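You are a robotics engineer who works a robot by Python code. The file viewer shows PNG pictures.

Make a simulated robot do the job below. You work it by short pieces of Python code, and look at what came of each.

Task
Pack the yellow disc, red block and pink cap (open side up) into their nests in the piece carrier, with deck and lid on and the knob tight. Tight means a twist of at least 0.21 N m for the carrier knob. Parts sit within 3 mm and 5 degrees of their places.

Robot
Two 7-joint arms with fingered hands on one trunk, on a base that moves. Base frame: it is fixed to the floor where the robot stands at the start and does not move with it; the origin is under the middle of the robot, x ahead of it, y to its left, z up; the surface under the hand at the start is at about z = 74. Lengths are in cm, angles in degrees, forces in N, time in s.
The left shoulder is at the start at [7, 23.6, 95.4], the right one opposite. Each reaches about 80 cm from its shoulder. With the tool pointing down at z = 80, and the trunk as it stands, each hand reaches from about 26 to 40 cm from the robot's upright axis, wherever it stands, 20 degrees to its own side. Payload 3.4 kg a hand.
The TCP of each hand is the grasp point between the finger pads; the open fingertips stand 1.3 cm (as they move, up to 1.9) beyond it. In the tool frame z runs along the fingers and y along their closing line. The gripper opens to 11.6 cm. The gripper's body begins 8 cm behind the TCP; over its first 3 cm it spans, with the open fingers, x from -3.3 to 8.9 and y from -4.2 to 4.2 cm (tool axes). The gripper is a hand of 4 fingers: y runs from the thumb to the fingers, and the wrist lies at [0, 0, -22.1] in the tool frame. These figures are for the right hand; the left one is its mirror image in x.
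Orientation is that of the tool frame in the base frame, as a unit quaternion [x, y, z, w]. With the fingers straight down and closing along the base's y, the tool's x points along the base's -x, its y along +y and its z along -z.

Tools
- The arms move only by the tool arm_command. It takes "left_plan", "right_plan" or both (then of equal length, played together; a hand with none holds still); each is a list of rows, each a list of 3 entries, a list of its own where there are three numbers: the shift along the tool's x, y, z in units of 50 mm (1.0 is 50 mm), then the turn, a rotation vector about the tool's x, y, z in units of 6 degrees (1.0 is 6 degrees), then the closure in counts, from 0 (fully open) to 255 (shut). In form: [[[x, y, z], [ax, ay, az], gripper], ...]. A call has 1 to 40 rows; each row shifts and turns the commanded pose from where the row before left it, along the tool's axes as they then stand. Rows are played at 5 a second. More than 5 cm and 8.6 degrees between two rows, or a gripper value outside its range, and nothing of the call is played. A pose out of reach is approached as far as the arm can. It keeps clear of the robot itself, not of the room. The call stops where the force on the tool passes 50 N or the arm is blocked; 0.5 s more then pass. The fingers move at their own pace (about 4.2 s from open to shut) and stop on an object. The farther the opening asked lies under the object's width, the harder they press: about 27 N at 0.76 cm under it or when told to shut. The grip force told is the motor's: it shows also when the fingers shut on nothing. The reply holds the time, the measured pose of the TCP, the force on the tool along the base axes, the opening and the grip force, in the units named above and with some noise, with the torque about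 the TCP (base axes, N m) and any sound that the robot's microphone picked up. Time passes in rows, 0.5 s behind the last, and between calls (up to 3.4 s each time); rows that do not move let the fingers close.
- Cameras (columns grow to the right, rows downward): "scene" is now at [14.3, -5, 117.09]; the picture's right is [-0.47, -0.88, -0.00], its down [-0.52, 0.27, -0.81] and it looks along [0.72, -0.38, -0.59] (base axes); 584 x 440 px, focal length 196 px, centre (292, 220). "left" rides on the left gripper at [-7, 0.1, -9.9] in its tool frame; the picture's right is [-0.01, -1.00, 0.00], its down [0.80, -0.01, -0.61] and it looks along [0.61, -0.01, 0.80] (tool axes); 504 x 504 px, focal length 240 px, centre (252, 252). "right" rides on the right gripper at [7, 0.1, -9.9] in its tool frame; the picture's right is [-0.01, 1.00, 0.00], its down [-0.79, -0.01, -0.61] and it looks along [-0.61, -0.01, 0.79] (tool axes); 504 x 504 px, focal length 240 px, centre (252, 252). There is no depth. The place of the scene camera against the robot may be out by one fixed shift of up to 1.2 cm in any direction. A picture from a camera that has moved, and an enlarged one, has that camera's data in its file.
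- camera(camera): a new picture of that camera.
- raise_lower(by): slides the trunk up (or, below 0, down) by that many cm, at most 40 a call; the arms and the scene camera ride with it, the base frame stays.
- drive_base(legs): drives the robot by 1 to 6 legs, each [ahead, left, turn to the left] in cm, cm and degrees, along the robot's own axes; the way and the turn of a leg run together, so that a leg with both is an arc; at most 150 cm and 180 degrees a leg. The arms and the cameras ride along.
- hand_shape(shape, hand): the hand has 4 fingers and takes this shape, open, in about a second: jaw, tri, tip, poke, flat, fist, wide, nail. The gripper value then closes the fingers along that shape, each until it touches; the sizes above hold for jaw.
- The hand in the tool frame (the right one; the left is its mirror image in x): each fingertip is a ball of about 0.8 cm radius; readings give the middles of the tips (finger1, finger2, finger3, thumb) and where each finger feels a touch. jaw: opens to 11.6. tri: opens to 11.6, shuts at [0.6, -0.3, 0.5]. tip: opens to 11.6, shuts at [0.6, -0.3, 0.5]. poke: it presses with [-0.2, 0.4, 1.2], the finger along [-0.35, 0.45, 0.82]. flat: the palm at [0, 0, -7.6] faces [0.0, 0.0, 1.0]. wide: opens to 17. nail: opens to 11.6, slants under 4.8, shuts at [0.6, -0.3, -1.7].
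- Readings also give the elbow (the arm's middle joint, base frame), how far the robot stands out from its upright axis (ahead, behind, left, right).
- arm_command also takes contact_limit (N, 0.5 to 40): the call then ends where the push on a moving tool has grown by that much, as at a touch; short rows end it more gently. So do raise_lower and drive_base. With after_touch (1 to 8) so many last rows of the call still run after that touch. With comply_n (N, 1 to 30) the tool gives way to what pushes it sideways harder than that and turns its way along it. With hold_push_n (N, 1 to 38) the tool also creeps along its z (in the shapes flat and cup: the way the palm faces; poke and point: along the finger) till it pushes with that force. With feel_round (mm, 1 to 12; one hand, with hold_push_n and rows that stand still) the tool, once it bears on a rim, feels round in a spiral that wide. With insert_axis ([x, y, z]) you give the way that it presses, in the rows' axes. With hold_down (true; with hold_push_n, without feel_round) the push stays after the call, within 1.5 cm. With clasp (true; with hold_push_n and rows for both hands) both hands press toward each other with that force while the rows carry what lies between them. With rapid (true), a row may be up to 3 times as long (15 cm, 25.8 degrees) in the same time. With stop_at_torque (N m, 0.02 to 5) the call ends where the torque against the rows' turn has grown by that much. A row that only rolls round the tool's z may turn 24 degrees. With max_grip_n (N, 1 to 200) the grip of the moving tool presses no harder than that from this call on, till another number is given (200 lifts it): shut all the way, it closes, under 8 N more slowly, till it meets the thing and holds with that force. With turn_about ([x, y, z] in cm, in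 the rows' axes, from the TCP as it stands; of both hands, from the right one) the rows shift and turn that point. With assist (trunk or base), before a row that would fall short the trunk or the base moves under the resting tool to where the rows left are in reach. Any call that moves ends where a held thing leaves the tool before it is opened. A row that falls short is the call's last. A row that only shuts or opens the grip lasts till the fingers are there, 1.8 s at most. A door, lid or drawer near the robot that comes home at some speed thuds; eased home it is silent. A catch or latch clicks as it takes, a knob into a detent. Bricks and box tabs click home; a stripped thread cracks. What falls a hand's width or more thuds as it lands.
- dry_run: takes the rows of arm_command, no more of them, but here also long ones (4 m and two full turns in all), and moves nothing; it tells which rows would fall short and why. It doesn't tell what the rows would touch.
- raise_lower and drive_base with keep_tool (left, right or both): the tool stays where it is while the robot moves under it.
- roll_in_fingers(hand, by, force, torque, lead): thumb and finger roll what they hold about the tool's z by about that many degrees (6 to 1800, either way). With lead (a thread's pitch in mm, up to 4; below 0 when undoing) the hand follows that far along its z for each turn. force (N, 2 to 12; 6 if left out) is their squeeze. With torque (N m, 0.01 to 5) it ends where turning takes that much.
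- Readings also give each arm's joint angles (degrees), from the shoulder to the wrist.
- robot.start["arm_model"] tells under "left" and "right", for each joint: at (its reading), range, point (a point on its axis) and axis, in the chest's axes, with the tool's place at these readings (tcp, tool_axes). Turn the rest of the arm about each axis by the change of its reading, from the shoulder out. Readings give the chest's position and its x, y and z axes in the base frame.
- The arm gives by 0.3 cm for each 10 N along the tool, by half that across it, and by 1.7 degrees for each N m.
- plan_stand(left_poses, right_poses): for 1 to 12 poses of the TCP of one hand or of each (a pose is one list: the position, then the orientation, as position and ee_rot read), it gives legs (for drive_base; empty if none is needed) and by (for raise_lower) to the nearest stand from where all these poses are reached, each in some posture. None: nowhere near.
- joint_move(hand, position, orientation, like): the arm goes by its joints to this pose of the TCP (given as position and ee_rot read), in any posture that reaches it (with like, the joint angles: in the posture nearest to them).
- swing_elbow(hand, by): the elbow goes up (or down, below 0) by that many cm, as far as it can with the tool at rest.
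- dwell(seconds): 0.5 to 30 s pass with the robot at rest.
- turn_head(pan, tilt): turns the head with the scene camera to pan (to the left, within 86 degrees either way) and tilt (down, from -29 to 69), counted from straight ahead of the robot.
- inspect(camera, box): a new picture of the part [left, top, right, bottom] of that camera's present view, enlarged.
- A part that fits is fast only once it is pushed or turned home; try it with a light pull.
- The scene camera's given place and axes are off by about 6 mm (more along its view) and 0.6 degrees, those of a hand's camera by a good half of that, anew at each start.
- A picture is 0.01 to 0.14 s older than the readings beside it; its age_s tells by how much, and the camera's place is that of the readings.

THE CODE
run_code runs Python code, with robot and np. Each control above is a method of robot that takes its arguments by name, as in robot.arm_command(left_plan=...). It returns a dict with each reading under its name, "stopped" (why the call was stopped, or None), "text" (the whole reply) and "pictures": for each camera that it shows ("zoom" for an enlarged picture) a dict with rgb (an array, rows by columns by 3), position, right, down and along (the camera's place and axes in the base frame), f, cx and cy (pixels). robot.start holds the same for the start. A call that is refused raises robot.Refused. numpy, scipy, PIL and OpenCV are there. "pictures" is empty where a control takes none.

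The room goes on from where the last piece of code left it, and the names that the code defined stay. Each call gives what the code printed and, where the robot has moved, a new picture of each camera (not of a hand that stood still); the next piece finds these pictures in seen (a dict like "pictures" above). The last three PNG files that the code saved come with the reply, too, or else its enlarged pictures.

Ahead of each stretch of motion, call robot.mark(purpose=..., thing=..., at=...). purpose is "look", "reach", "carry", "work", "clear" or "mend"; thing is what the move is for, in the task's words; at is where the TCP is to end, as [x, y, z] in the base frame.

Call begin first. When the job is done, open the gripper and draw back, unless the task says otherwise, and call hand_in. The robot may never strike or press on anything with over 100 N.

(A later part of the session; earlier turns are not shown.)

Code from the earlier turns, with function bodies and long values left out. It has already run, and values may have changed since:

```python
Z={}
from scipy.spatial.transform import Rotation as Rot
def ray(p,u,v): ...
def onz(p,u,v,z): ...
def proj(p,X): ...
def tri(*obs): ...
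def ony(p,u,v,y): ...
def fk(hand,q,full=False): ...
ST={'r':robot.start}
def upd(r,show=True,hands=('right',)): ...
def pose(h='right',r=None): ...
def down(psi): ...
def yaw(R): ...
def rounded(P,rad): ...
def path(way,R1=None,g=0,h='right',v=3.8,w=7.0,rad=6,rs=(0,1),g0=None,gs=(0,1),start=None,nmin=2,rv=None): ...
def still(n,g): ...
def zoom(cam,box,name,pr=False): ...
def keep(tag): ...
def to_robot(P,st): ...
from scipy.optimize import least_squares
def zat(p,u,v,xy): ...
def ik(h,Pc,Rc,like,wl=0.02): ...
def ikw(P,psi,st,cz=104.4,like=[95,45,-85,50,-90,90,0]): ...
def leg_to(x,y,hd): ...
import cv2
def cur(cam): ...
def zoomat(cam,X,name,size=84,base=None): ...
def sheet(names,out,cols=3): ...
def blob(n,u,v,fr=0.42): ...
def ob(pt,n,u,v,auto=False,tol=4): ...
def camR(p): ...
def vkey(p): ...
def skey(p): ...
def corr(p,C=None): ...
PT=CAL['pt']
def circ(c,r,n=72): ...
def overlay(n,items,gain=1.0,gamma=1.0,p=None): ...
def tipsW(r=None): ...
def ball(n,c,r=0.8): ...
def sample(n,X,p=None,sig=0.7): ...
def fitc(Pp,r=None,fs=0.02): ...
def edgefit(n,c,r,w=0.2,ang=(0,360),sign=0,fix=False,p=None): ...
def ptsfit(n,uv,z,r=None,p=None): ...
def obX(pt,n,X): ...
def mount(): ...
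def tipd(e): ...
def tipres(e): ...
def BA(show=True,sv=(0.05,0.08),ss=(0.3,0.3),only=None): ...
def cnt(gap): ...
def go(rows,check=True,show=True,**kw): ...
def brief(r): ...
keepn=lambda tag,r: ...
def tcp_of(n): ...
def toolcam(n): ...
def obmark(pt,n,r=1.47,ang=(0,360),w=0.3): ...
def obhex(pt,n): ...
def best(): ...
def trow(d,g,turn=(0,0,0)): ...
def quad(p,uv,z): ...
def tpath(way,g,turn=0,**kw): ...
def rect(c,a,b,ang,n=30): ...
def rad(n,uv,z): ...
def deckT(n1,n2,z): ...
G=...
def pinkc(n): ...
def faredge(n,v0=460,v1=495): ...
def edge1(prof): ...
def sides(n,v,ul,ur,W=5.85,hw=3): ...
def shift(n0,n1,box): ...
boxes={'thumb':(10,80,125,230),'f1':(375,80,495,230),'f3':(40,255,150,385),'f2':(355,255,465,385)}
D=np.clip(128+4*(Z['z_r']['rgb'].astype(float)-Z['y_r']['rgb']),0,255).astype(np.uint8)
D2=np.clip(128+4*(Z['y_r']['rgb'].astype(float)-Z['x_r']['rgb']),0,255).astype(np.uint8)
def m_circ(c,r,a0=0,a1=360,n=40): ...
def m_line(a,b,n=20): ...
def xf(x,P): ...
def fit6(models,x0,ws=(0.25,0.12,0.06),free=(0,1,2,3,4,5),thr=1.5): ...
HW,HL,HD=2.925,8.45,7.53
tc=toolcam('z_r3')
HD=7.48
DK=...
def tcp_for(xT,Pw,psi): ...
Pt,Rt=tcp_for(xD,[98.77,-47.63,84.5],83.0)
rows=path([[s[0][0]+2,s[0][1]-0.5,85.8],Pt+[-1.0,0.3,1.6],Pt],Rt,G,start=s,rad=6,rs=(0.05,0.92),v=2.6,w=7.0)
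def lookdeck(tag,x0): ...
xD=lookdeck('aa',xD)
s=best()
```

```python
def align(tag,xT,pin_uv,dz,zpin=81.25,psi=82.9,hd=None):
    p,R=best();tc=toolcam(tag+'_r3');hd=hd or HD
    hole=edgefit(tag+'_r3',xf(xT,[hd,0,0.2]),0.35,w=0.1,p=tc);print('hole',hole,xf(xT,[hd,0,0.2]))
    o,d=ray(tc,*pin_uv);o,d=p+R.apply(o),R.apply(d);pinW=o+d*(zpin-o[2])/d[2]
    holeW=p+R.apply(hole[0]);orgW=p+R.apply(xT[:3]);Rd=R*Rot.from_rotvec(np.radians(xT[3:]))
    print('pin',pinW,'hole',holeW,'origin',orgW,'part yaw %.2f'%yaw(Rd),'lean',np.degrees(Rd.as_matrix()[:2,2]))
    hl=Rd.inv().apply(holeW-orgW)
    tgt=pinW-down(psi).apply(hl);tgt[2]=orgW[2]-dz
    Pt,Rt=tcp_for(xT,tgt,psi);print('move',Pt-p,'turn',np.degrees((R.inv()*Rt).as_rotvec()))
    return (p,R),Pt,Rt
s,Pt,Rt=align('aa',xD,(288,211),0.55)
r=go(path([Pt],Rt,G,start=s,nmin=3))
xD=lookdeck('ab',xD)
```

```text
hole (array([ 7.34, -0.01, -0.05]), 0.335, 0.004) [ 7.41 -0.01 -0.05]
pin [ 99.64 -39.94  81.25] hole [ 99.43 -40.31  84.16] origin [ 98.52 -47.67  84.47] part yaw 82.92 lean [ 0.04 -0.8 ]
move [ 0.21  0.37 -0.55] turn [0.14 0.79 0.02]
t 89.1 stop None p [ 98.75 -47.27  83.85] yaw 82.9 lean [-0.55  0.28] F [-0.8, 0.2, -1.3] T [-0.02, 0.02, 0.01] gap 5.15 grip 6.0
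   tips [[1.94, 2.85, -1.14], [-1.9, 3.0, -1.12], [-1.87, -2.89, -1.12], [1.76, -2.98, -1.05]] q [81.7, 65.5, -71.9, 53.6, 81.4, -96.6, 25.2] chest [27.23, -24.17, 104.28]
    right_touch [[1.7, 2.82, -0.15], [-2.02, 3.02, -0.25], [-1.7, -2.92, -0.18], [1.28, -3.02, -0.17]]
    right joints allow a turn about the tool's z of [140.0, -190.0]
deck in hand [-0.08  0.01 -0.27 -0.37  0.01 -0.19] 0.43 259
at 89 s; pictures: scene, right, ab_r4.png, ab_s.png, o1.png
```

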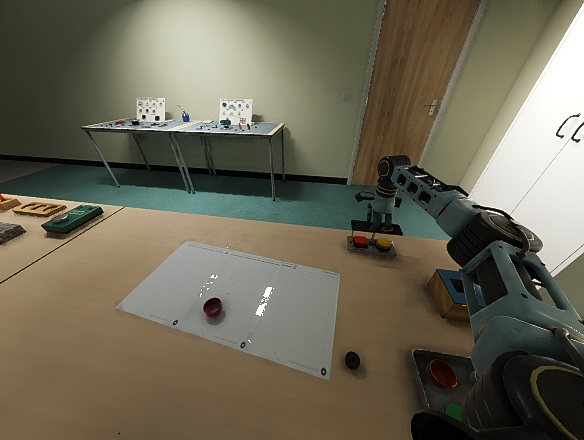

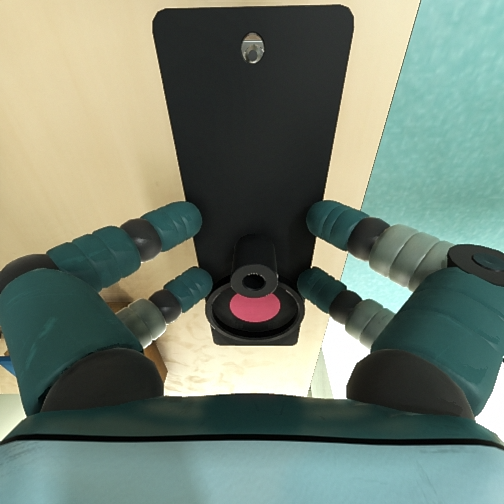

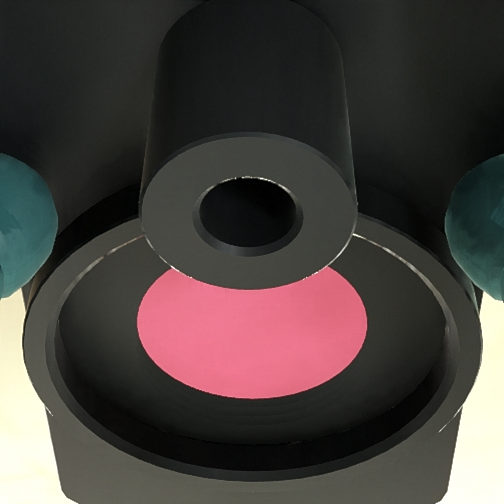

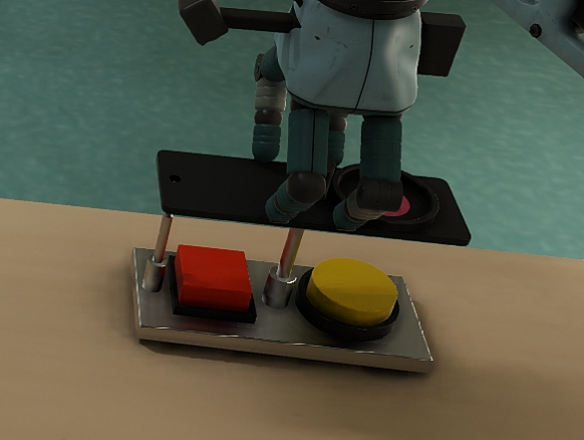

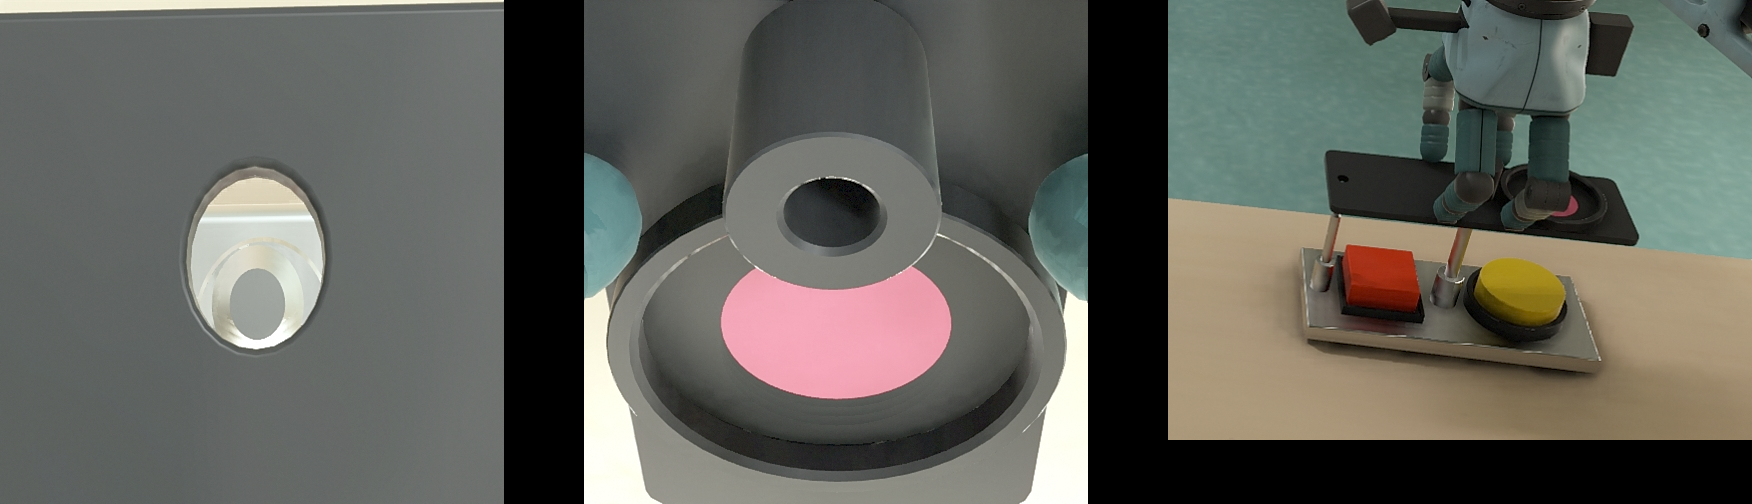

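```python
s,Pt,Rt=align('ab',xD,(257.5,304),0.1)
p,R=s;dv=R.inv().apply([0,0,-1.0]);d0=R.inv().apply(Pt-p)
rows=[trow(d0,G)]+[trow(dv*0.15,G)]*4+[trow(dv*0.3,G)]*4
r=go(rows,contact_limit=2.5)
xD=lookdeck('ac',xD)
```

```text
hole (array([ 7.34, -0.02, -0.07]), 0.336, 0.002) [ 7.4  -0.01 -0.07]
pin [ 99.68 -39.97  81.25] hole [ 99.72 -39.94  83.9 ] origin [ 98.83 -47.3   84.07] part yaw 83.08 lean [-0.09  0.25]
move [-0.06 -0.03 -0.1 ] turn [-0.13 -0.24  0.18]
t 91.6 stop stopped in row 9 (right hand): the force on the tool changed by as much as was asked; the commanded pose now lies on the row's line, as far along as the tool got p [ 98.79 -47.2   82.19] yaw 82.9 lean [-0.55  0.28] F [-0.4, -0.8, -0.1] T [0.01, -0.01, 0.0] gap 5.15 grip 5.7
   tips [[1.94, 2.99, -1.06], [-1.9, 3.0, -1.12], [-1.87, -2.89, -1.12], [1.76, -2.98, -1.05]] q [79.4, 65.7, -71.8, 54.0, 81.9, -94.6, 25.4] chest [27.22, -24.17, 104.28]
    right_touch [[1.73, 3.07, -0.15], [-2.03, 2.99, -0.18], [-1.68, -2.87, -0.11], [1.36, -2.87, -0.31]]
    right joints allow a turn about the tool's z of [140.0, -190.0]
    stopped in row 9 (right hand) the force on the tool changed by as much as was asked; the commanded pose now lies on the row's line, as far along as the tool got
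deck in hand [-0.08  0.04 -0.29  0.04 -0.05 -0.22] 0.38 259
at 92 s; pictures: scene, right, ac_r4.png, ac_s.png, o1.png
```

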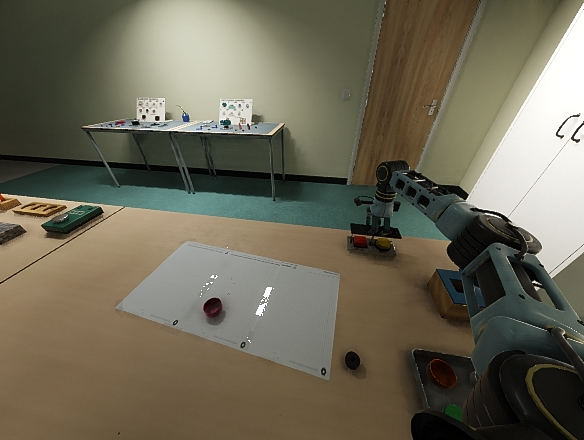

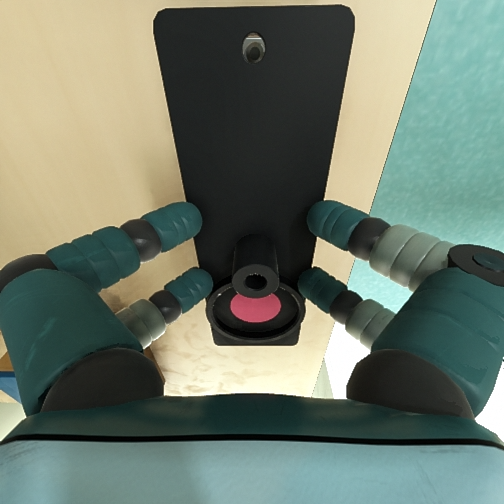

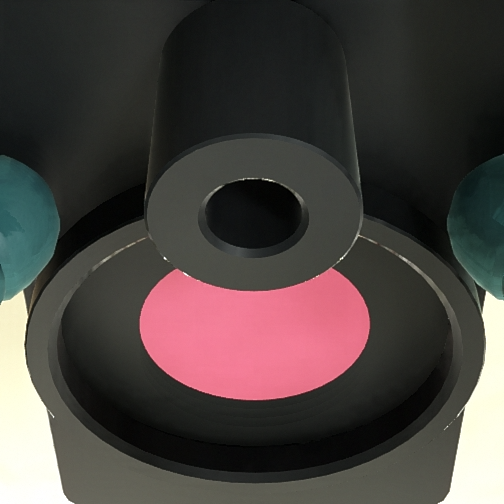

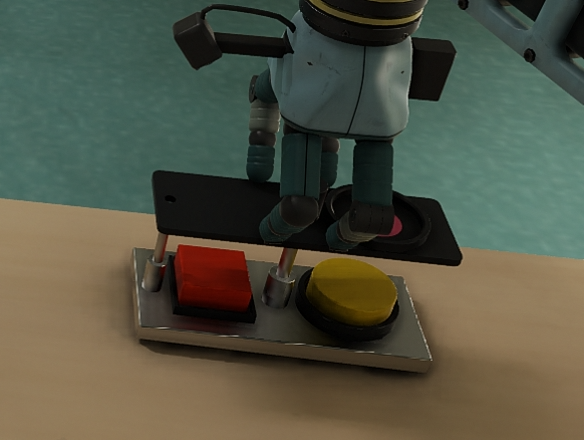

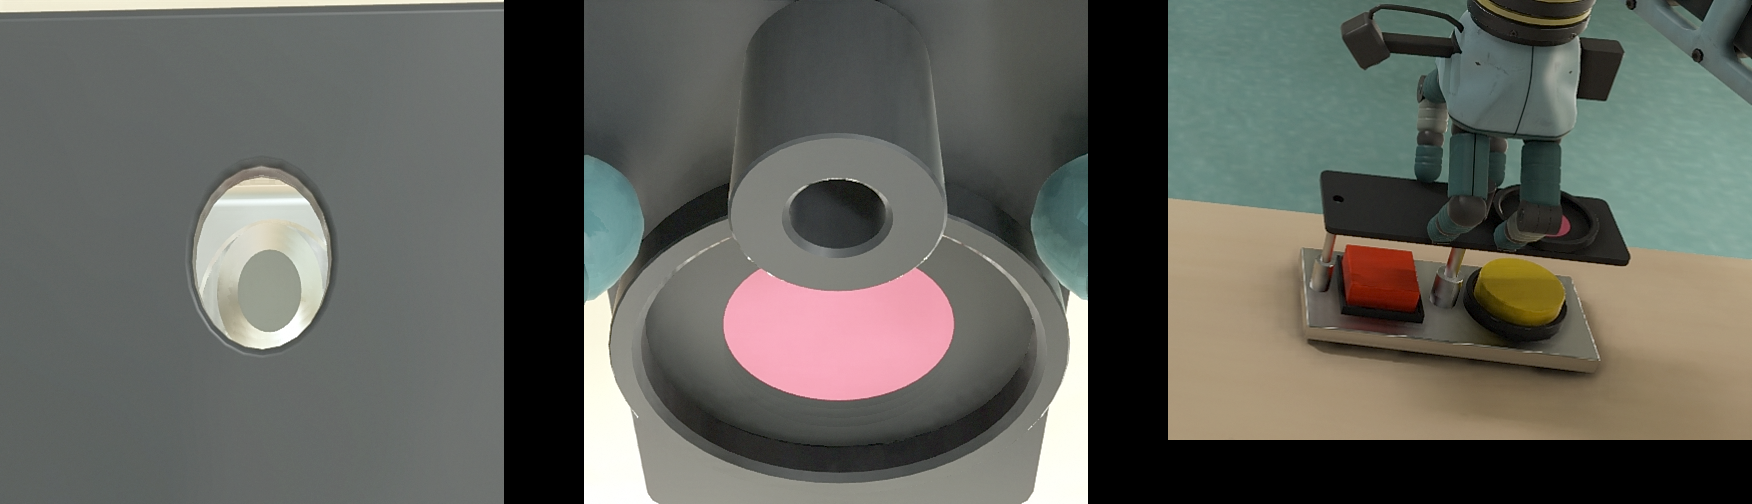

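```python
s,Pt,Rt=align('ac',xD,(269.5,291),0.1)
p,R=s;dv=R.inv().apply([0,0,-1.0]);d0=R.inv().apply(Pt-p)+[-0.02,0.03,0];tn=np.degrees((R.inv()*Rt).as_rotvec());tn[2]=0;print(d0,tn)
dv=(R*Rot.from_rotvec(np.radians(tn))).inv().apply([0,0,-1.0])
rows=[trow(d0,G,tn)]+[trow(dv*0.2,G)]*5+[trow(dv*0.4,G)]*7+[trow(dv*0.2,G)]*6
r=go(rows,contact_limit=5)
xD=lookdeck('ad',xD)
```

```text
hole (array([ 7.34,  0.01, -0.08]), 0.335, 0.002) [ 7.4   0.01 -0.08]
pin [ 99.71 -40.02  81.25] hole [ 99.68 -39.97  82.28] origin [ 98.79 -47.32  82.47] part yaw 83.05 lean [-0.54  0.18]
move [ 0.01 -0.05 -0.1 ] turn [-0.56 -0.11  0.15]
[-0.07  0.04  0.1 ] [-0.56 -0.11  0.  ]
t 95.9 stop stopped in row 19 (right hand): the force on the tool changed by as much as was asked; the commanded pose now lies on the row's line, as far along as the tool got p [ 98.93 -47.07  77.85] yaw 82.7 lean [-0.07  0.25] F [0.6, -0.6, 0.6] T [-0.01, 0.0, -0.01] gap 5.15 grip 5.7
   tips [[1.91, 2.93, -1.11], [-1.9, 3.0, -1.12], [-1.87, -2.89, -1.12], [1.76, -2.98, -1.05]] q [73.5, 65.4, -71.6, 53.6, 82.9, -88.5, 25.3] chest [27.22, -24.17, 104.27]
    right_touch [[1.72, 2.93, -0.24], [-2.01, 3.03, -0.22], [-1.69, -2.81, -0.19], [1.26, -2.96, -0.36]]
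    right joints allow a turn about the tool's z of [140.0, -190.0]
    stopped in row 19 (right hand) the force on the tool changed by as much as was asked; the commanded pose now lies on the row's line, as far along as the tool got
deck in hand [-0.07  0.02 -0.3  -0.01 -0.01 -0.26] 0.54 242
at 96 s; pictures: scene, right, ad_r4.png, ad_s.png, o1.png
```

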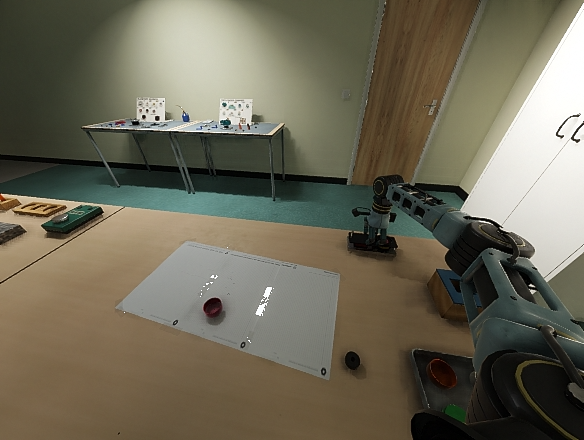

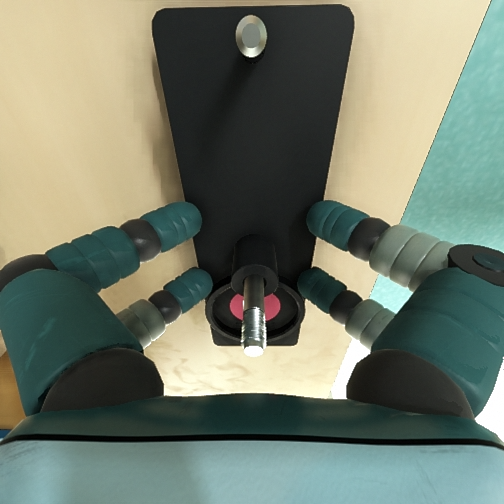

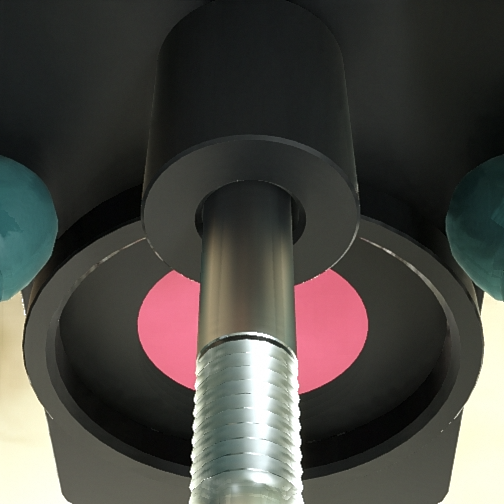

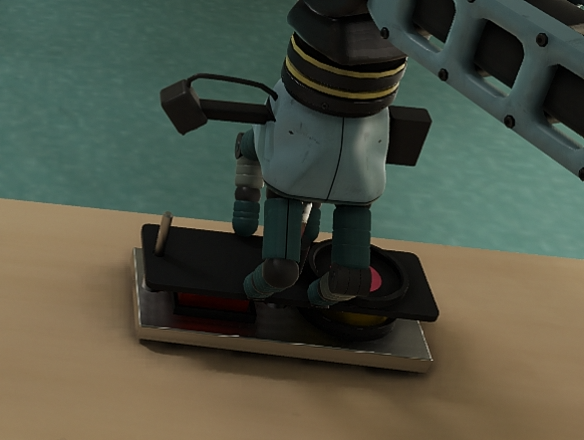

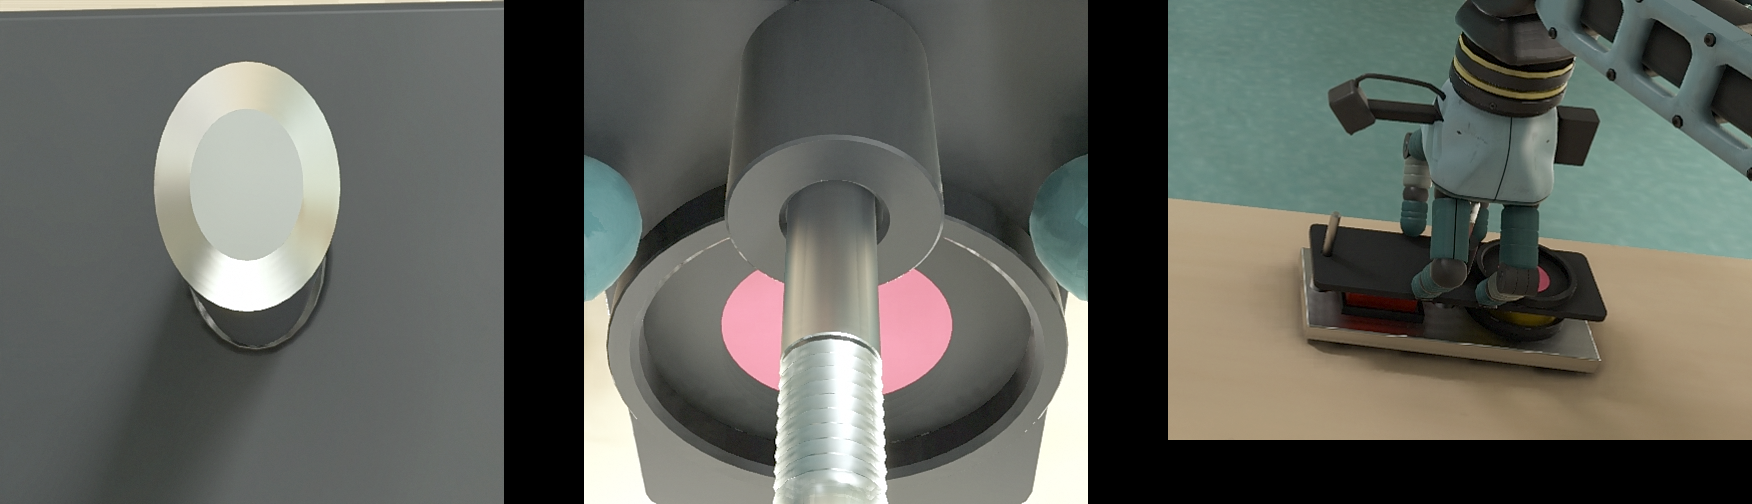

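```python
robot.mark(purpose='clear',thing='deck',at=[98.8,-47.3,87])
r=upd(robot.hand_shape(shape='jaw',hand='right'),False);brief(r)
zoom('right',[160,165,350,355],'ae_r');zoom('right',[140,0,365,225],'ae_r2');zoom('right',[210,0,294,84],'ae_r3')
cap=np.array([70.8,2.98,76.1])
robot.mark(purpose='reach',thing='pink cap',at=cap.tolist())
s=best()
r=go(path([[s[0][0],s[0][1],88],cap+[3,-6,10.5],cap+[0,0,4.5]],down(112),cnt(5.6),g0=0,gs=(0.15,0.8),start=s,rad=3.5,rs=(0.2,0.9)))
zoom('right',[195,130,315,250],'af_r');zoom('scene',[335,215,408,270],'af_s')
sheet([overlay('af_r',[circ(cap,2.42)],gamma=0.8),overlay('af_s',[rect([98.76,-47.66,77.87],8.4,2.93,82.9)],gamma=0.6)],'o1')
```

```text
t 96.8 stop None p [ 98.77 -47.13  77.82] yaw 82.7 lean [-0.07  0.25] F [0.1, 0.2, 0.0] T [0.0, 0.03, 0.02] gap 11.42 grip 0.1
   tips [[1.93, 6.52, 0.52], [-1.97, 6.52, 0.54], [-1.89, -6.48, 0.47], [1.89, -6.44, 0.51]] q [73.4, 65.4, -71.6, 53.5, 82.9, -88.4, 25.2] chest [27.24, -24.17, 104.28]
t 102.3 stop None p [70.56  3.05 80.43] yaw 112.2 lean [ 0.22 -0.29] F [-0.3, 0.7, 0.6] T [0.02, 0.0, 0.0] gap 5.53 grip 0.0
   tips [[1.85, 3.5, 0.47], [-1.93, 3.5, 0.43], [-1.98, -3.61, 0.49], [1.82, -3.51, 0.55]] q [79.7, 7.5, -78.5, 70.5, 76.6, -96.2, 70.2] chest [27.05, -23.85, 104.62]
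    right joints allow a turn about the tool's z of [100.0, -240.0]
at 102 s; pictures: scene, right, af_r.png, af_s.png, o1.png
```

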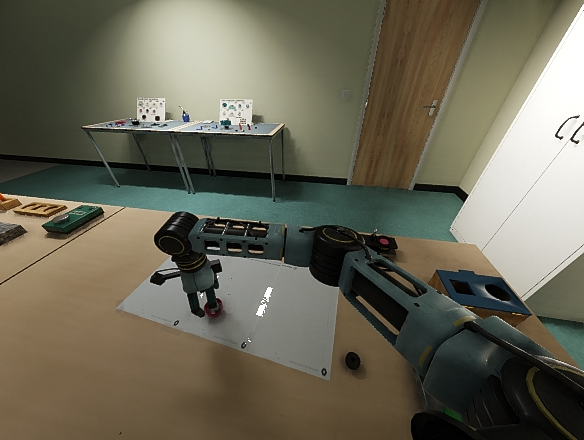

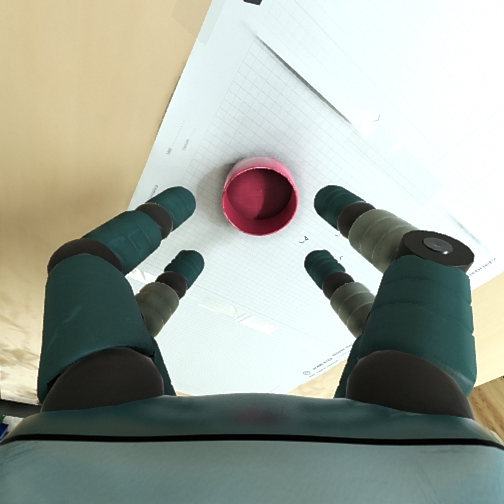

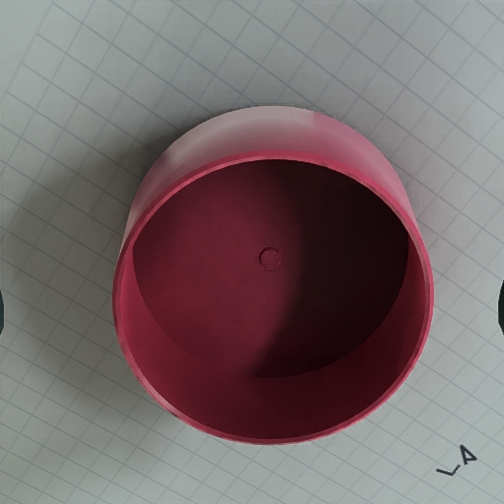

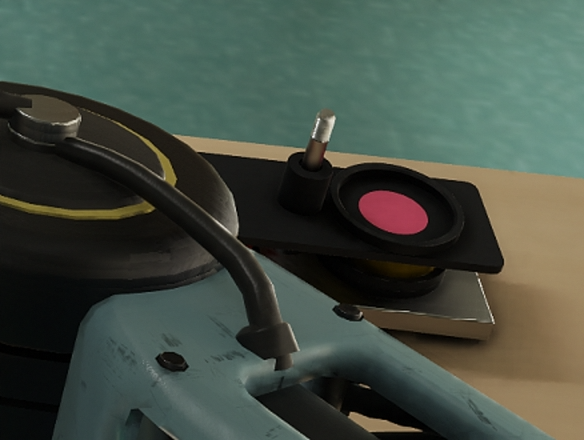

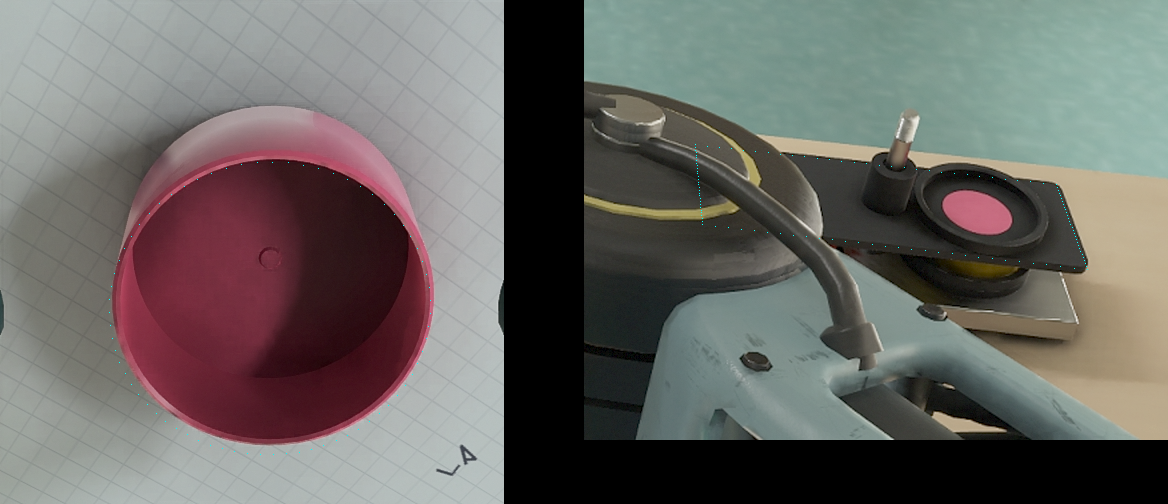

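```python
print([edgefit(n,PT['cap'],2.42,w=0.15,ang=a) for n,a in [('c_s_parts',(-70,90)),('d_s',(-70,90)),('g_s2',(-50,120)),('c_r_parts',(20,170))]])
tc=toolcam('af_r');zt=best()[0][2]-76.1
c=ptsfit('af_r',[(113,300),(433,297),(273,444),(273,152),(165,408),(382,406)],zt,None,tc);print(zt,c)
c=edgefit('af_r',c[0],c[1]+0.02,w=0.08,ang=(80,280),sign=1,p=tc);print(c,'bottom',zat(tc,272,106,c[0]+[c[1],0,0]))
CR=c[1]
G=cnt(2.6)
d=c[0]-[0.1,-0.02,0.02]
r=go(tpath([[d[0],d[1],2.0],d],cnt(5.0),v=1.5)+still(5,G),max_grip_n=9)
zoom('right',[180,140,330,290],'ag_r')
tc=toolcam('ag_r');print(edgefit('ag_r',[0.1,0,0.02],CR,w=0.25,ang=(80,280),sign=1,p=tc))
```

```text
[(array([70.92,  3.  , 76.11]), 2.421, 0.014), (array([70.97,  3.02, 76.11]), 2.403, 0.014), (array([70.93,  3.03, 76.11]), 2.417, 0.011), (array([71.04,  2.97, 76.11]), 2.389, 0.029)]
4.2600665893731815 (array([0.05, 0.36, 4.26]), 2.397535264945675, 0.008031531949983961)
(array([0.06, 0.33, 4.26]), 2.389, 0.007) bottom [2.46 0.36 6.45]
t 105.4 stop None p [71.1   2.99 76.21] yaw 112.2 lean [ 0.22 -0.29] F [-0.6, 0.2, -0.1] T [-0.03, -0.02, 0.01] gap 3.28 grip 9.5
   tips [[1.92, 2.32, 0.38], [-1.91, 2.28, 0.4], [-1.82, -2.36, 0.4], [1.86, -2.3, 0.33]] q [75.9, 7.1, -80.3, 67.9, 73.7, -92.1, 68.3] chest [27.05, -23.85, 104.62]
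    right_mean force [0.12, -0.17, 0.1]
    right_touch [[1.62, 1.8, 0.46], [-1.63, 1.71, 0.45], [-1.58, -1.91, 0.44], [1.46, -1.83, 0.43]]
    right joints allow a turn about the tool's z of [130.0, -240.0]
(array([0.12, 0.01, 0.02]), 2.416, 0.009)
at 105 s; pictures: scene, right, ag_r.png
```

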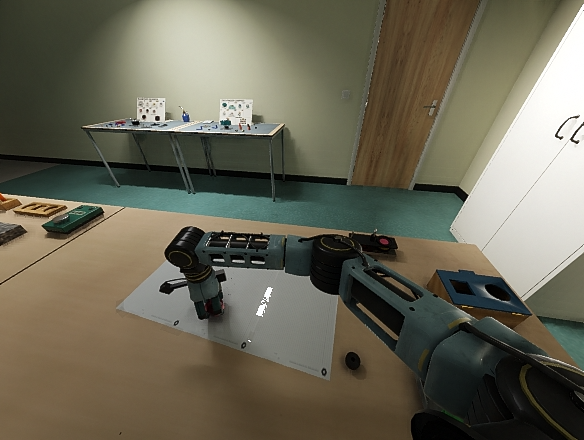

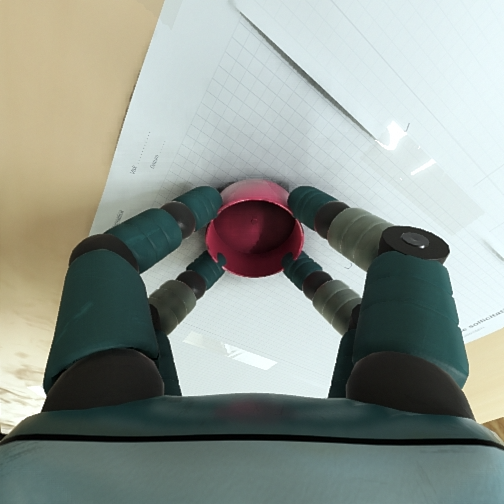

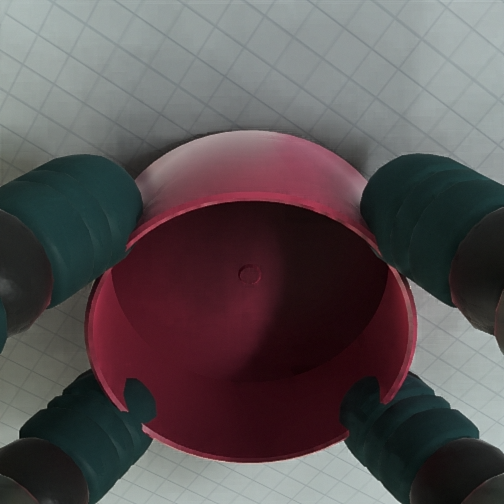

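```python
Pn=np.array([98.3,-51.64,81.7])
robot.mark(purpose='carry',thing='pink cap',at=[98.3,-51.64,80.1])
s=best()
r=go(path([s[0]+[0,0,9],Pn+[0,0,6],Pn],down(83),G,start=s,rad=3.5,rs=(0.15,0.8),v=3.2))
zoom('right',[180,140,330,290],'ah_r');zoom('scene',[335,195,432,268],'ah_s');zoom('right',[170,20,340,190],'ah_r2')
sheet([overlay('ah_r',[],gamma=0.5),overlay('ah_r2',[],gamma=0.5),overlay('ah_s',[],gamma=0.6)],'o1')
```

```text
t 111.7 stop None p [ 98.19 -51.68  81.5 ] yaw 83.0 lean [-0.4   0.11] F [-0.2, -0.4, -0.4] T [0.01, 0.04, -0.02] gap 3.29 grip 8.8
   tips [[1.92, 2.32, 0.38], [-1.91, 2.28, 0.4], [-1.82, -2.36, 0.4], [1.86, -2.3, 0.33]] q [75.9, 70.2, -68.8, 53.8, 81.6, -93.7, 20.4] chest [27.16, -24.08, 104.17]
    right_touch [[1.58, 1.79, 0.45], [-1.52, 1.75, 0.39], [-1.55, -1.85, 0.38], [1.54, -1.77, 0.41]]
    right joints allow a turn about the tool's z of [150.0, -190.0]
at 112 s; pictures: scene, right, ah_s.png, ah_r2.png, o1.png
```

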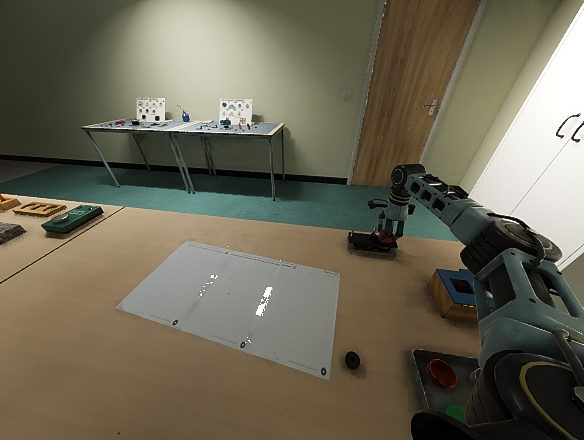

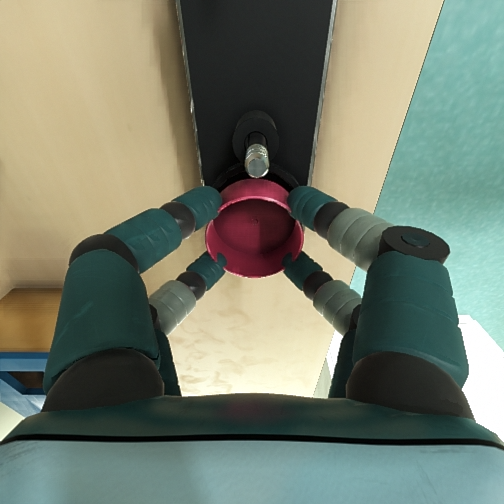

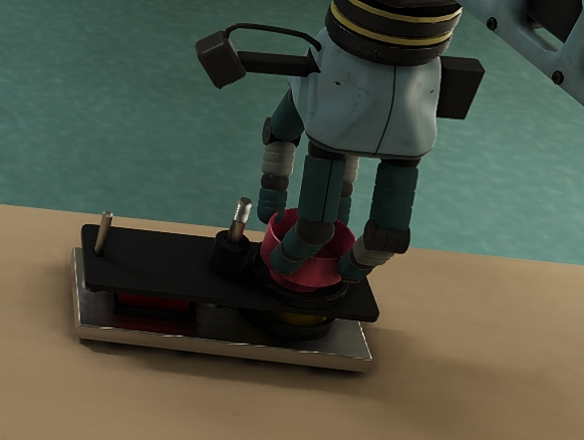

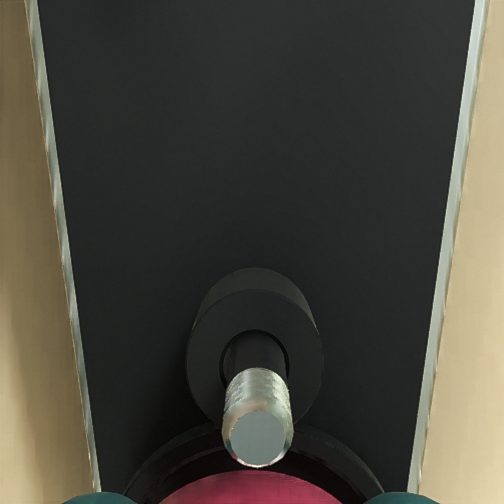

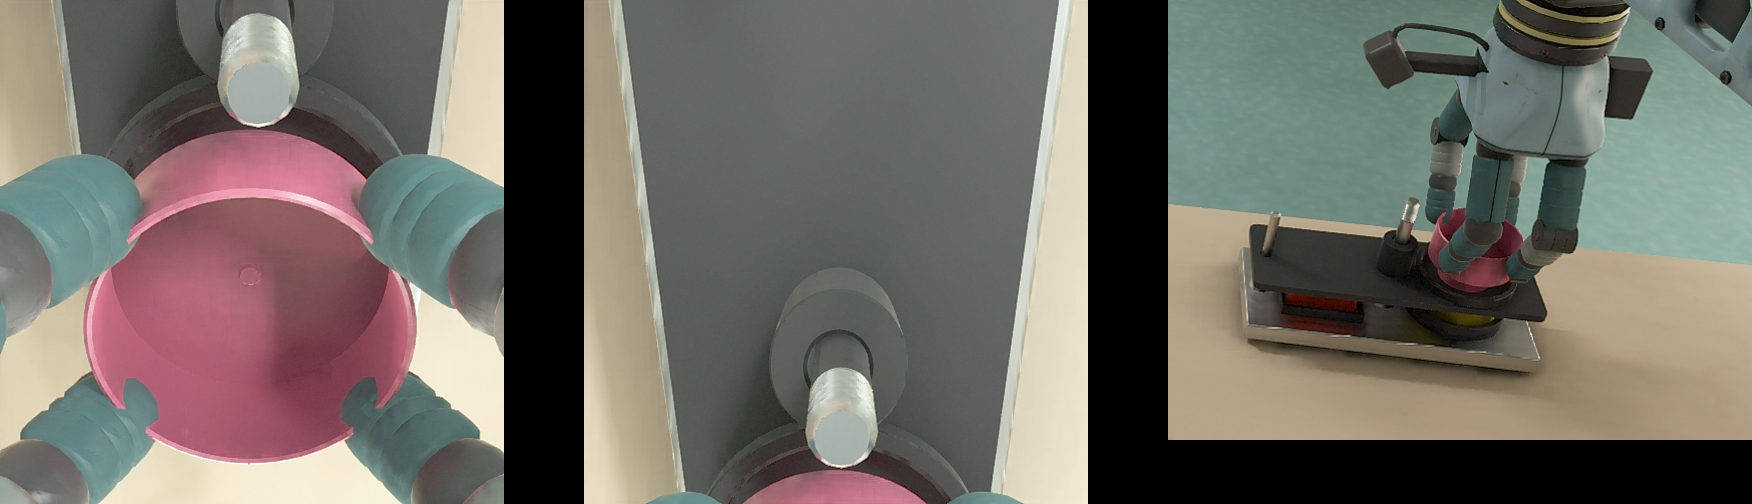

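```python
CP=np.vstack([m_circ([0,0,0],2.41,70,110,15),m_circ([0,0,0],2.41,150,210,20),m_circ([0,0,0],2.41,250,290,15),m_circ([0,0,0],2.32,-40,40,20),m_circ([0,0,2.15],2.41,-40,40,20)])
for n in('ag_r','ah_r'):
    xC,e,k=fit6([(n,CP)],[0.12,0,0,0,0,0],ws=(0.08,0.05),free=(0,1,2,3,4));print(n,xC,e,k,'foot',xf(xC,[0,0,2.15]))
DK2=np.vstack([m_line([-1.2,HW,0],[5.5,HW,0],30),m_line([-1.2,-HW,0],[5.5,-HW,0],30),m_circ([0,0,-2.3],0.99,-140,140,40),m_circ([0,0,0],0.99,-50,50,15)])
zp=best()[0][2]-77.87;print(zp)
xN,e,k=fit6([('ah_r2',DK2)],[4.3,0.1,zp,0,0,0],free=(0,1,2,5),thr=0.3);print(xN,e,k,'ring',xf(xN,[-4.24,0,-0.6]))
tc=toolcam('ah_r')
print('ring inner',ptsfit('ah_r',[(135,163),(168,128),(210,107),(300,106),(340,126),(378,165)],xN[2]-0.6,2.56,tc))
sheet([overlay('ah_r',[xf(xC,CP[:,:3]),xf(xN,circ([-4.24,0,-.6],2.56)),xf(xN,circ([-4.24,0,-.6],2.92))],gamma=0.45,p=tc),overlay('ah_r2',[xf(xN,DK2[:,:3])],gamma=0.5,p=toolcam('ah_r2'))],'o1')
```

```text
ag_r [0.03 0.03 0.04 0.33 1.44 0.  ] 0.32 90 foot [0.09 0.02 2.19]
ah_r [0.06 0.02 0.05 0.   0.52 0.  ] 0.35 90 foot [0.08 0.02 2.2 ]
3.6193222001827507
[4.34 0.09 3.45 0.   0.   0.35] 0.5 101 ring [0.1  0.07 2.85]
ring inner (array([0.12, 0.09, 2.85]), 2.56, 0.025271006850471567)
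at 112 s; pictures: o1.png
```

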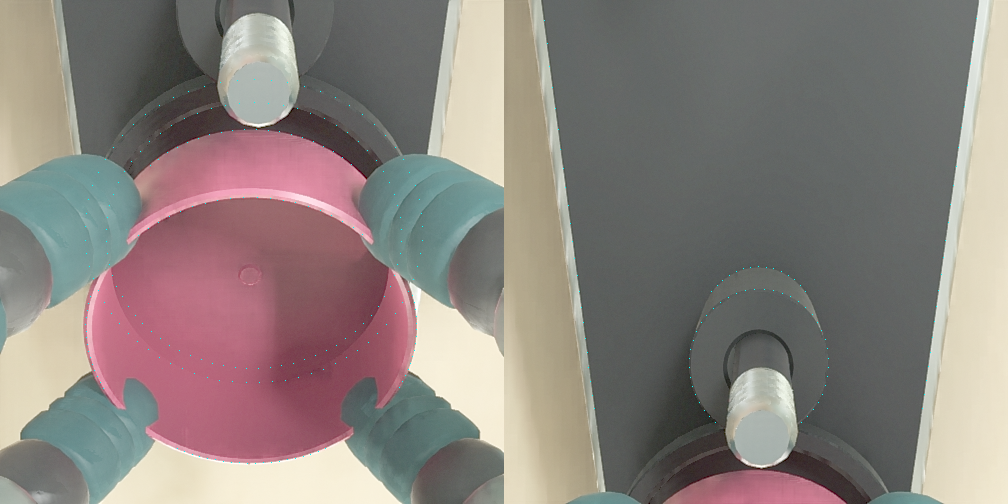

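```python
rows=[trow([0.02,0.05,0.3],G),trow([0,0,0.3],G),trow([0,0,0.25],G),trow([0,0,0.2],G)]+[trow([0,0,0.12],G)]*6
r=go(rows,contact_limit=3)
zoom('right',[180,140,330,290],'ai_r');zoom('scene',[335,195,432,268],'ai_s');zoom('right',[160,10,350,200],'ai_r2')
xN,e,k=fit6([('ai_r2',DK2)],[4.3,0.05,best()[0][2]-77.95,0,0,0],free=(0,1,2,5),thr=0.3);print(xN,e,k,'ring',xf(xN,[-4.24,0,0]))
xC,e,k=fit6([('ai_r',CP)],xC,ws=(0.1,0.05),free=(0,1,2,3,4));print(xC,e,'foot',xf(xC,[0,0,2.15]))
sheet([overlay('ai_r',[],gamma=0.5),overlay('ai_s',[],gamma=0.6)],'o1')
```

```text
t 114.3 stop stopped in row 10 (right hand): the force on the tool changed by as much as was asked; the commanded pose now lies on the row's line, as far along as the tool got p [ 98.12 -51.64  80.17] yaw 83.0 lean [-0.24  0.1 ] F [0.7, -0.4, 1.3] T [-0.01, 0.0, 0.02] gap 3.29 grip 9.0
   tips [[1.92, 2.32, 0.38], [-1.91, 2.28, 0.4], [-1.82, -2.36, 0.4], [1.86, -2.3, 0.33]] q [73.8, 70.2, -68.7, 54.0, 82.2, -91.8, 20.7] chest [27.15, -24.08, 104.17]
    right_touch [[1.64, 1.86, 0.46], [-1.54, 1.86, 0.39], [-1.59, -1.81, 0.32], [1.63, -1.79, 0.44]]
    right joints allow a turn about the tool's z of [150.0, -190.0]
    stopped in row 10 (right hand) the force on the tool changed by as much as was asked; the commanded pose now lies on the row's line, as far along as the tool got
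[4.21 0.13 2.04 0.   0.   0.82] 0.48 101 ring [-0.03  0.07  2.04]
[ 0.04  0.02  0.06 -0.52  0.85  0.  ] 0.44 foot [0.07 0.04 2.21]
at 114 s; pictures: scene, right, ai_s.png, ai_r2.png, o1.png
```

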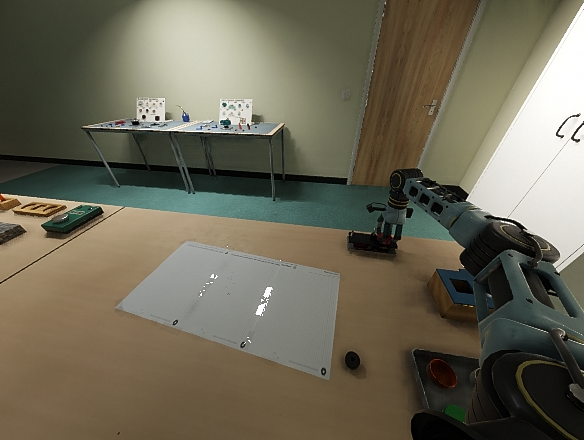

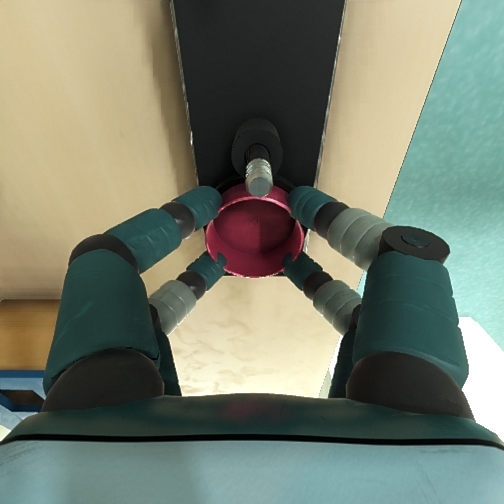

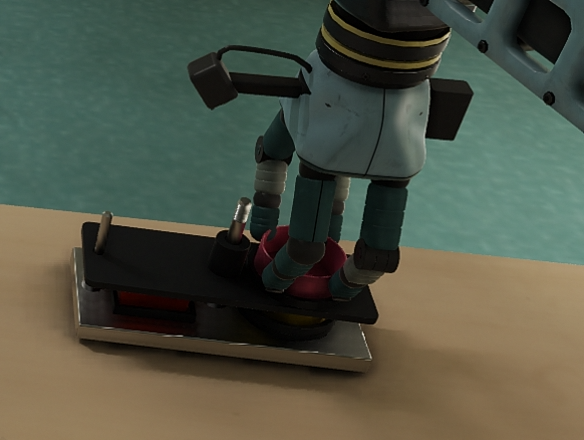

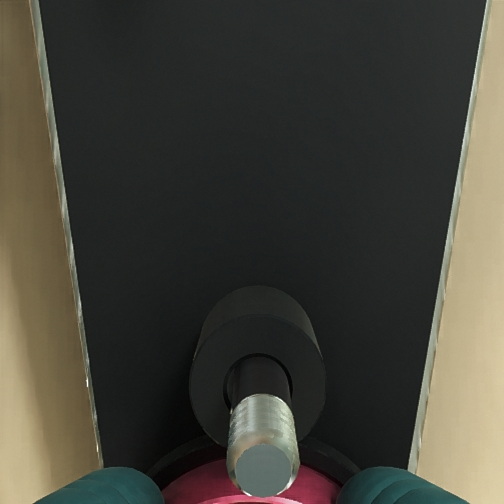

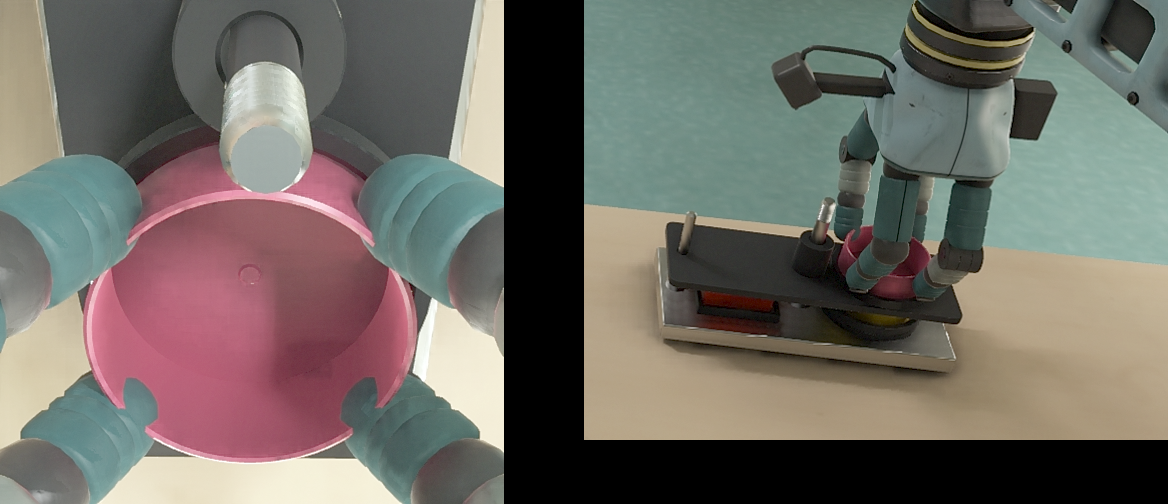

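```python
s=best();st=ST['r']['robot x, y, heading']
lid=np.array([37.2,-76.6,74.3])
rows=path([[s[0][0],s[0][1],89],[65,-76,91],lid+[0,0,10],lid],down(169.4),0,start=s,rad=8,rs=(0.15,0.85))
print(len(rows),robot.dry_run(right_plan=rows)['text'])
lk=[75,100,-80,100,85,-85,0]
for hd in (31.3,20,10,0,-7):
  for cz in (104.3,112,120,128):
    S_=[st[0],st[1],hd]
    out=[]
    for P,psi in [(lid,169.4),(lid+[0,0,12],169.4),([60.2,-33.3,75.6],170),([60.2,-33.3,85],170)]:
        q,e=ikw(P,psi,S_,cz,like=lk);out.append(('OK ' if e<0.05 else 'no ')+str(q.round().astype(int).tolist()))
    print(hd,cz,*out)
o=corr('B_right');print('box',[onz(o,u,v,82).round(1) for u,v in [(194,323),(152,322),(193,290)]],'tray',[onz(o,u,v,76).round(1) for u,v in [(146,128),(257,137),(245,250),(160,243)]])
print(tri((corr('B_right'),194,323),(corr('s1'),439,97)),tri((corr('B_right'),193,291),(corr('s1'),503,145)))
```

```text
26 right hand would fall short: row 17, 20, 21, 22, 23, 24, 26 (row 17: joint 7 at its end (1 is at the shoulder); short by 3.4 cm and 5.0 degrees; another posture of the arm reaches the last pose; with assist the robot looks for a place from which the rows are in reach)
right fingertips at the last pose, as now bent (base frame): [[35.8, -73.9, 73.7], [39.5, -74.7, 73.7], [38.6, -79.1, 73.7], [34.9, -78.4, 73.7]]
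31.3 104.3 no [36, 147, -140, 108, 164, -26, -164] no [25, 147, -131, 97, 164, -49, -161] no [126, 79, -147, 144, 81, -74, 14] no [154, 80, -147, 144, 106, -89, 10]
31.3 112 OK [8, 104, -147, 104, 83, 47, -56] no [30, 147, -136, 107, 164, -32, -161] no [100, 79, -142, 144, 57, -66, 23] no [130, 79, -147, 144, 86, -77, 12]
31.3 120 OK [-4, 85, -136, 93, 99, 51, -56] no [42, 147, -144, 107, 164, -22, -166] OK [48, 76, -103, 134, 41, -63, 23] no [109, 78, -147, 144, 62, -66, 22]
31.3 128 OK [-20, 73, -115, 77, 100, 44, -52] OK [7, 94, -147, 99, 92, 50, -57] OK [41, 65, -104, 118, 35, -55, 26] OK [50, 77, -102, 137, 43, -65, 23]
20 104.3 no [26, 147, -124, 119, 164, -22, -163] no [97, 147, -81, 89, 86, -115, -118] no [107, 66, -124, 144, 80, -74, 18] no [134, 65, -127, 144, 105, -79, 12]
20 112 OK [19, 126, -128, 113, 48, 17, -38] no [21, 147, -119, 116, 164, -28, -159] OK [60, 68, -95, 139, 58, -78, 15] no [116, 64, -129, 144, 85, -72, 17]
20 120 OK [42, 115, -146, 102, 60, 12, -49] OK [38, 147, -128, 117, 142, -20, -145] OK [52, 62, -100, 127, 47, -69, 15] OK [62, 69, -94, 141, 60, -80, 15]
20 128 OK [9, 85, -127, 87, 95, 29, -62] OK [29, 120, -135, 108, 54, 14, -44] OK [44, 54, -101, 112, 41, -60, 15] OK [53, 63, -99, 130, 49, -71, 15]
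10 104.3 OK [22, 147, -107, 125, 144, -21, -141] no [102, 147, -82, 113, 88, -115, -104] OK [73, 56, -88, 138, 74, -89, 12] OK [85, 56, -79, 139, 94, -97, 14]
10 112 OK [64, 147, -123, 119, 89, -39, -104] no [12, 147, -103, 123, 164, -25, -155] OK [63, 54, -94, 131, 61, -81, 10] OK [75, 56, -87, 139, 78, -90, 12]
10 120 OK [20, 111, -115, 108, 63, 4, -51] OK [46, 147, -115, 123, 106, -31, -112] OK [55, 49, -98, 120, 51, -73, 9] OK [65, 54, -93, 133, 63, -83, 11]
10 128 OK [32, 93, -132, 93, 92, 9, -73] OK [9, 118, -107, 114, 53, 7, -41] OK [47, 43, -100, 105, 45, -64, 6] OK [56, 50, -98, 122, 53, -75, 9]
0 104.3 OK [64, 147, -102, 129, 92, -57, -101] no [110, 147, -85, 128, 86, -115, -100] OK [75, 41, -89, 128, 75, -90, 7] OK [86, 41, -81, 130, 92, -97, 9]
0 112 OK [73, 138, -118, 122, 79, -50, -95] no [44, 147, -90, 128, 109, -48, -106] OK [66, 40, -94, 122, 63, -83, 5] OK [77, 41, -88, 129, 78, -91, 7]
0 120 OK [72, 122, -132, 111, 75, -34, -86] OK [74, 145, -111, 126, 83, -58, -98] OK [57, 37, -98, 112, 54, -76, 2] OK [67, 40, -94, 124, 65, -85, 5]
0 128 OK [41, 94, -124, 96, 70, -8, -62] OK [73, 131, -125, 117, 77, -42, -91] OK [49, 31, -100, 97, 48, -67, -2] OK [58, 37, -98, 114, 55, -77, 2]
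-7 104.3 OK [74, 137, -101, 129, 86, -66, -95] OK [83, 143, -79, 131, 99, -91, -98] OK [76, 32, -89, 122, 76, -90, 3] OK [87, 31, -82, 123, 91, -97, 4]
-7 112 OK [70, 127, -112, 122, 79, -51, -89] OK [77, 141, -93, 131, 90, -75, -97] OK [67, 31, -95, 116, 65, -84, 0] OK [78, 32, -88, 122, 79, -91, 3]
-7 120 OK [61, 110, -120, 111, 75, -33, -80] OK [72, 133, -107, 126, 82, -59, -92] OK [58, 28, -98, 106, 56, -77, -3] OK [68, 31, -94, 117, 67, -85, 1]
-7 128 OK [41, 91, -115, 96, 73, -18, -69] OK [67, 119, -117, 117, 76, -42, -85] OK [50, 23, -100, 91, 50, -68, -7] OK [59, 29, -98, 108, 57, -78, -3]
box [array([ 81.5, -60.6,  82. ]), array([ 81.1, -71.3,  82. ]), array([ 69.5, -58.9,  82. ])] tray [array([ 37.4, -62.9,  76. ]), array([ 39. , -44.5,  76. ]), array([ 62.7, -47.2,  76. ]), array([ 60.7, -66.2,  76. ])]
(array([ 82.37, -60.78,  81.53]), [0.14, 0.14]) (array([ 70.81, -59.09,  81.6 ]), [0.44, 0.44])
at 114 s; pictures: scene
```

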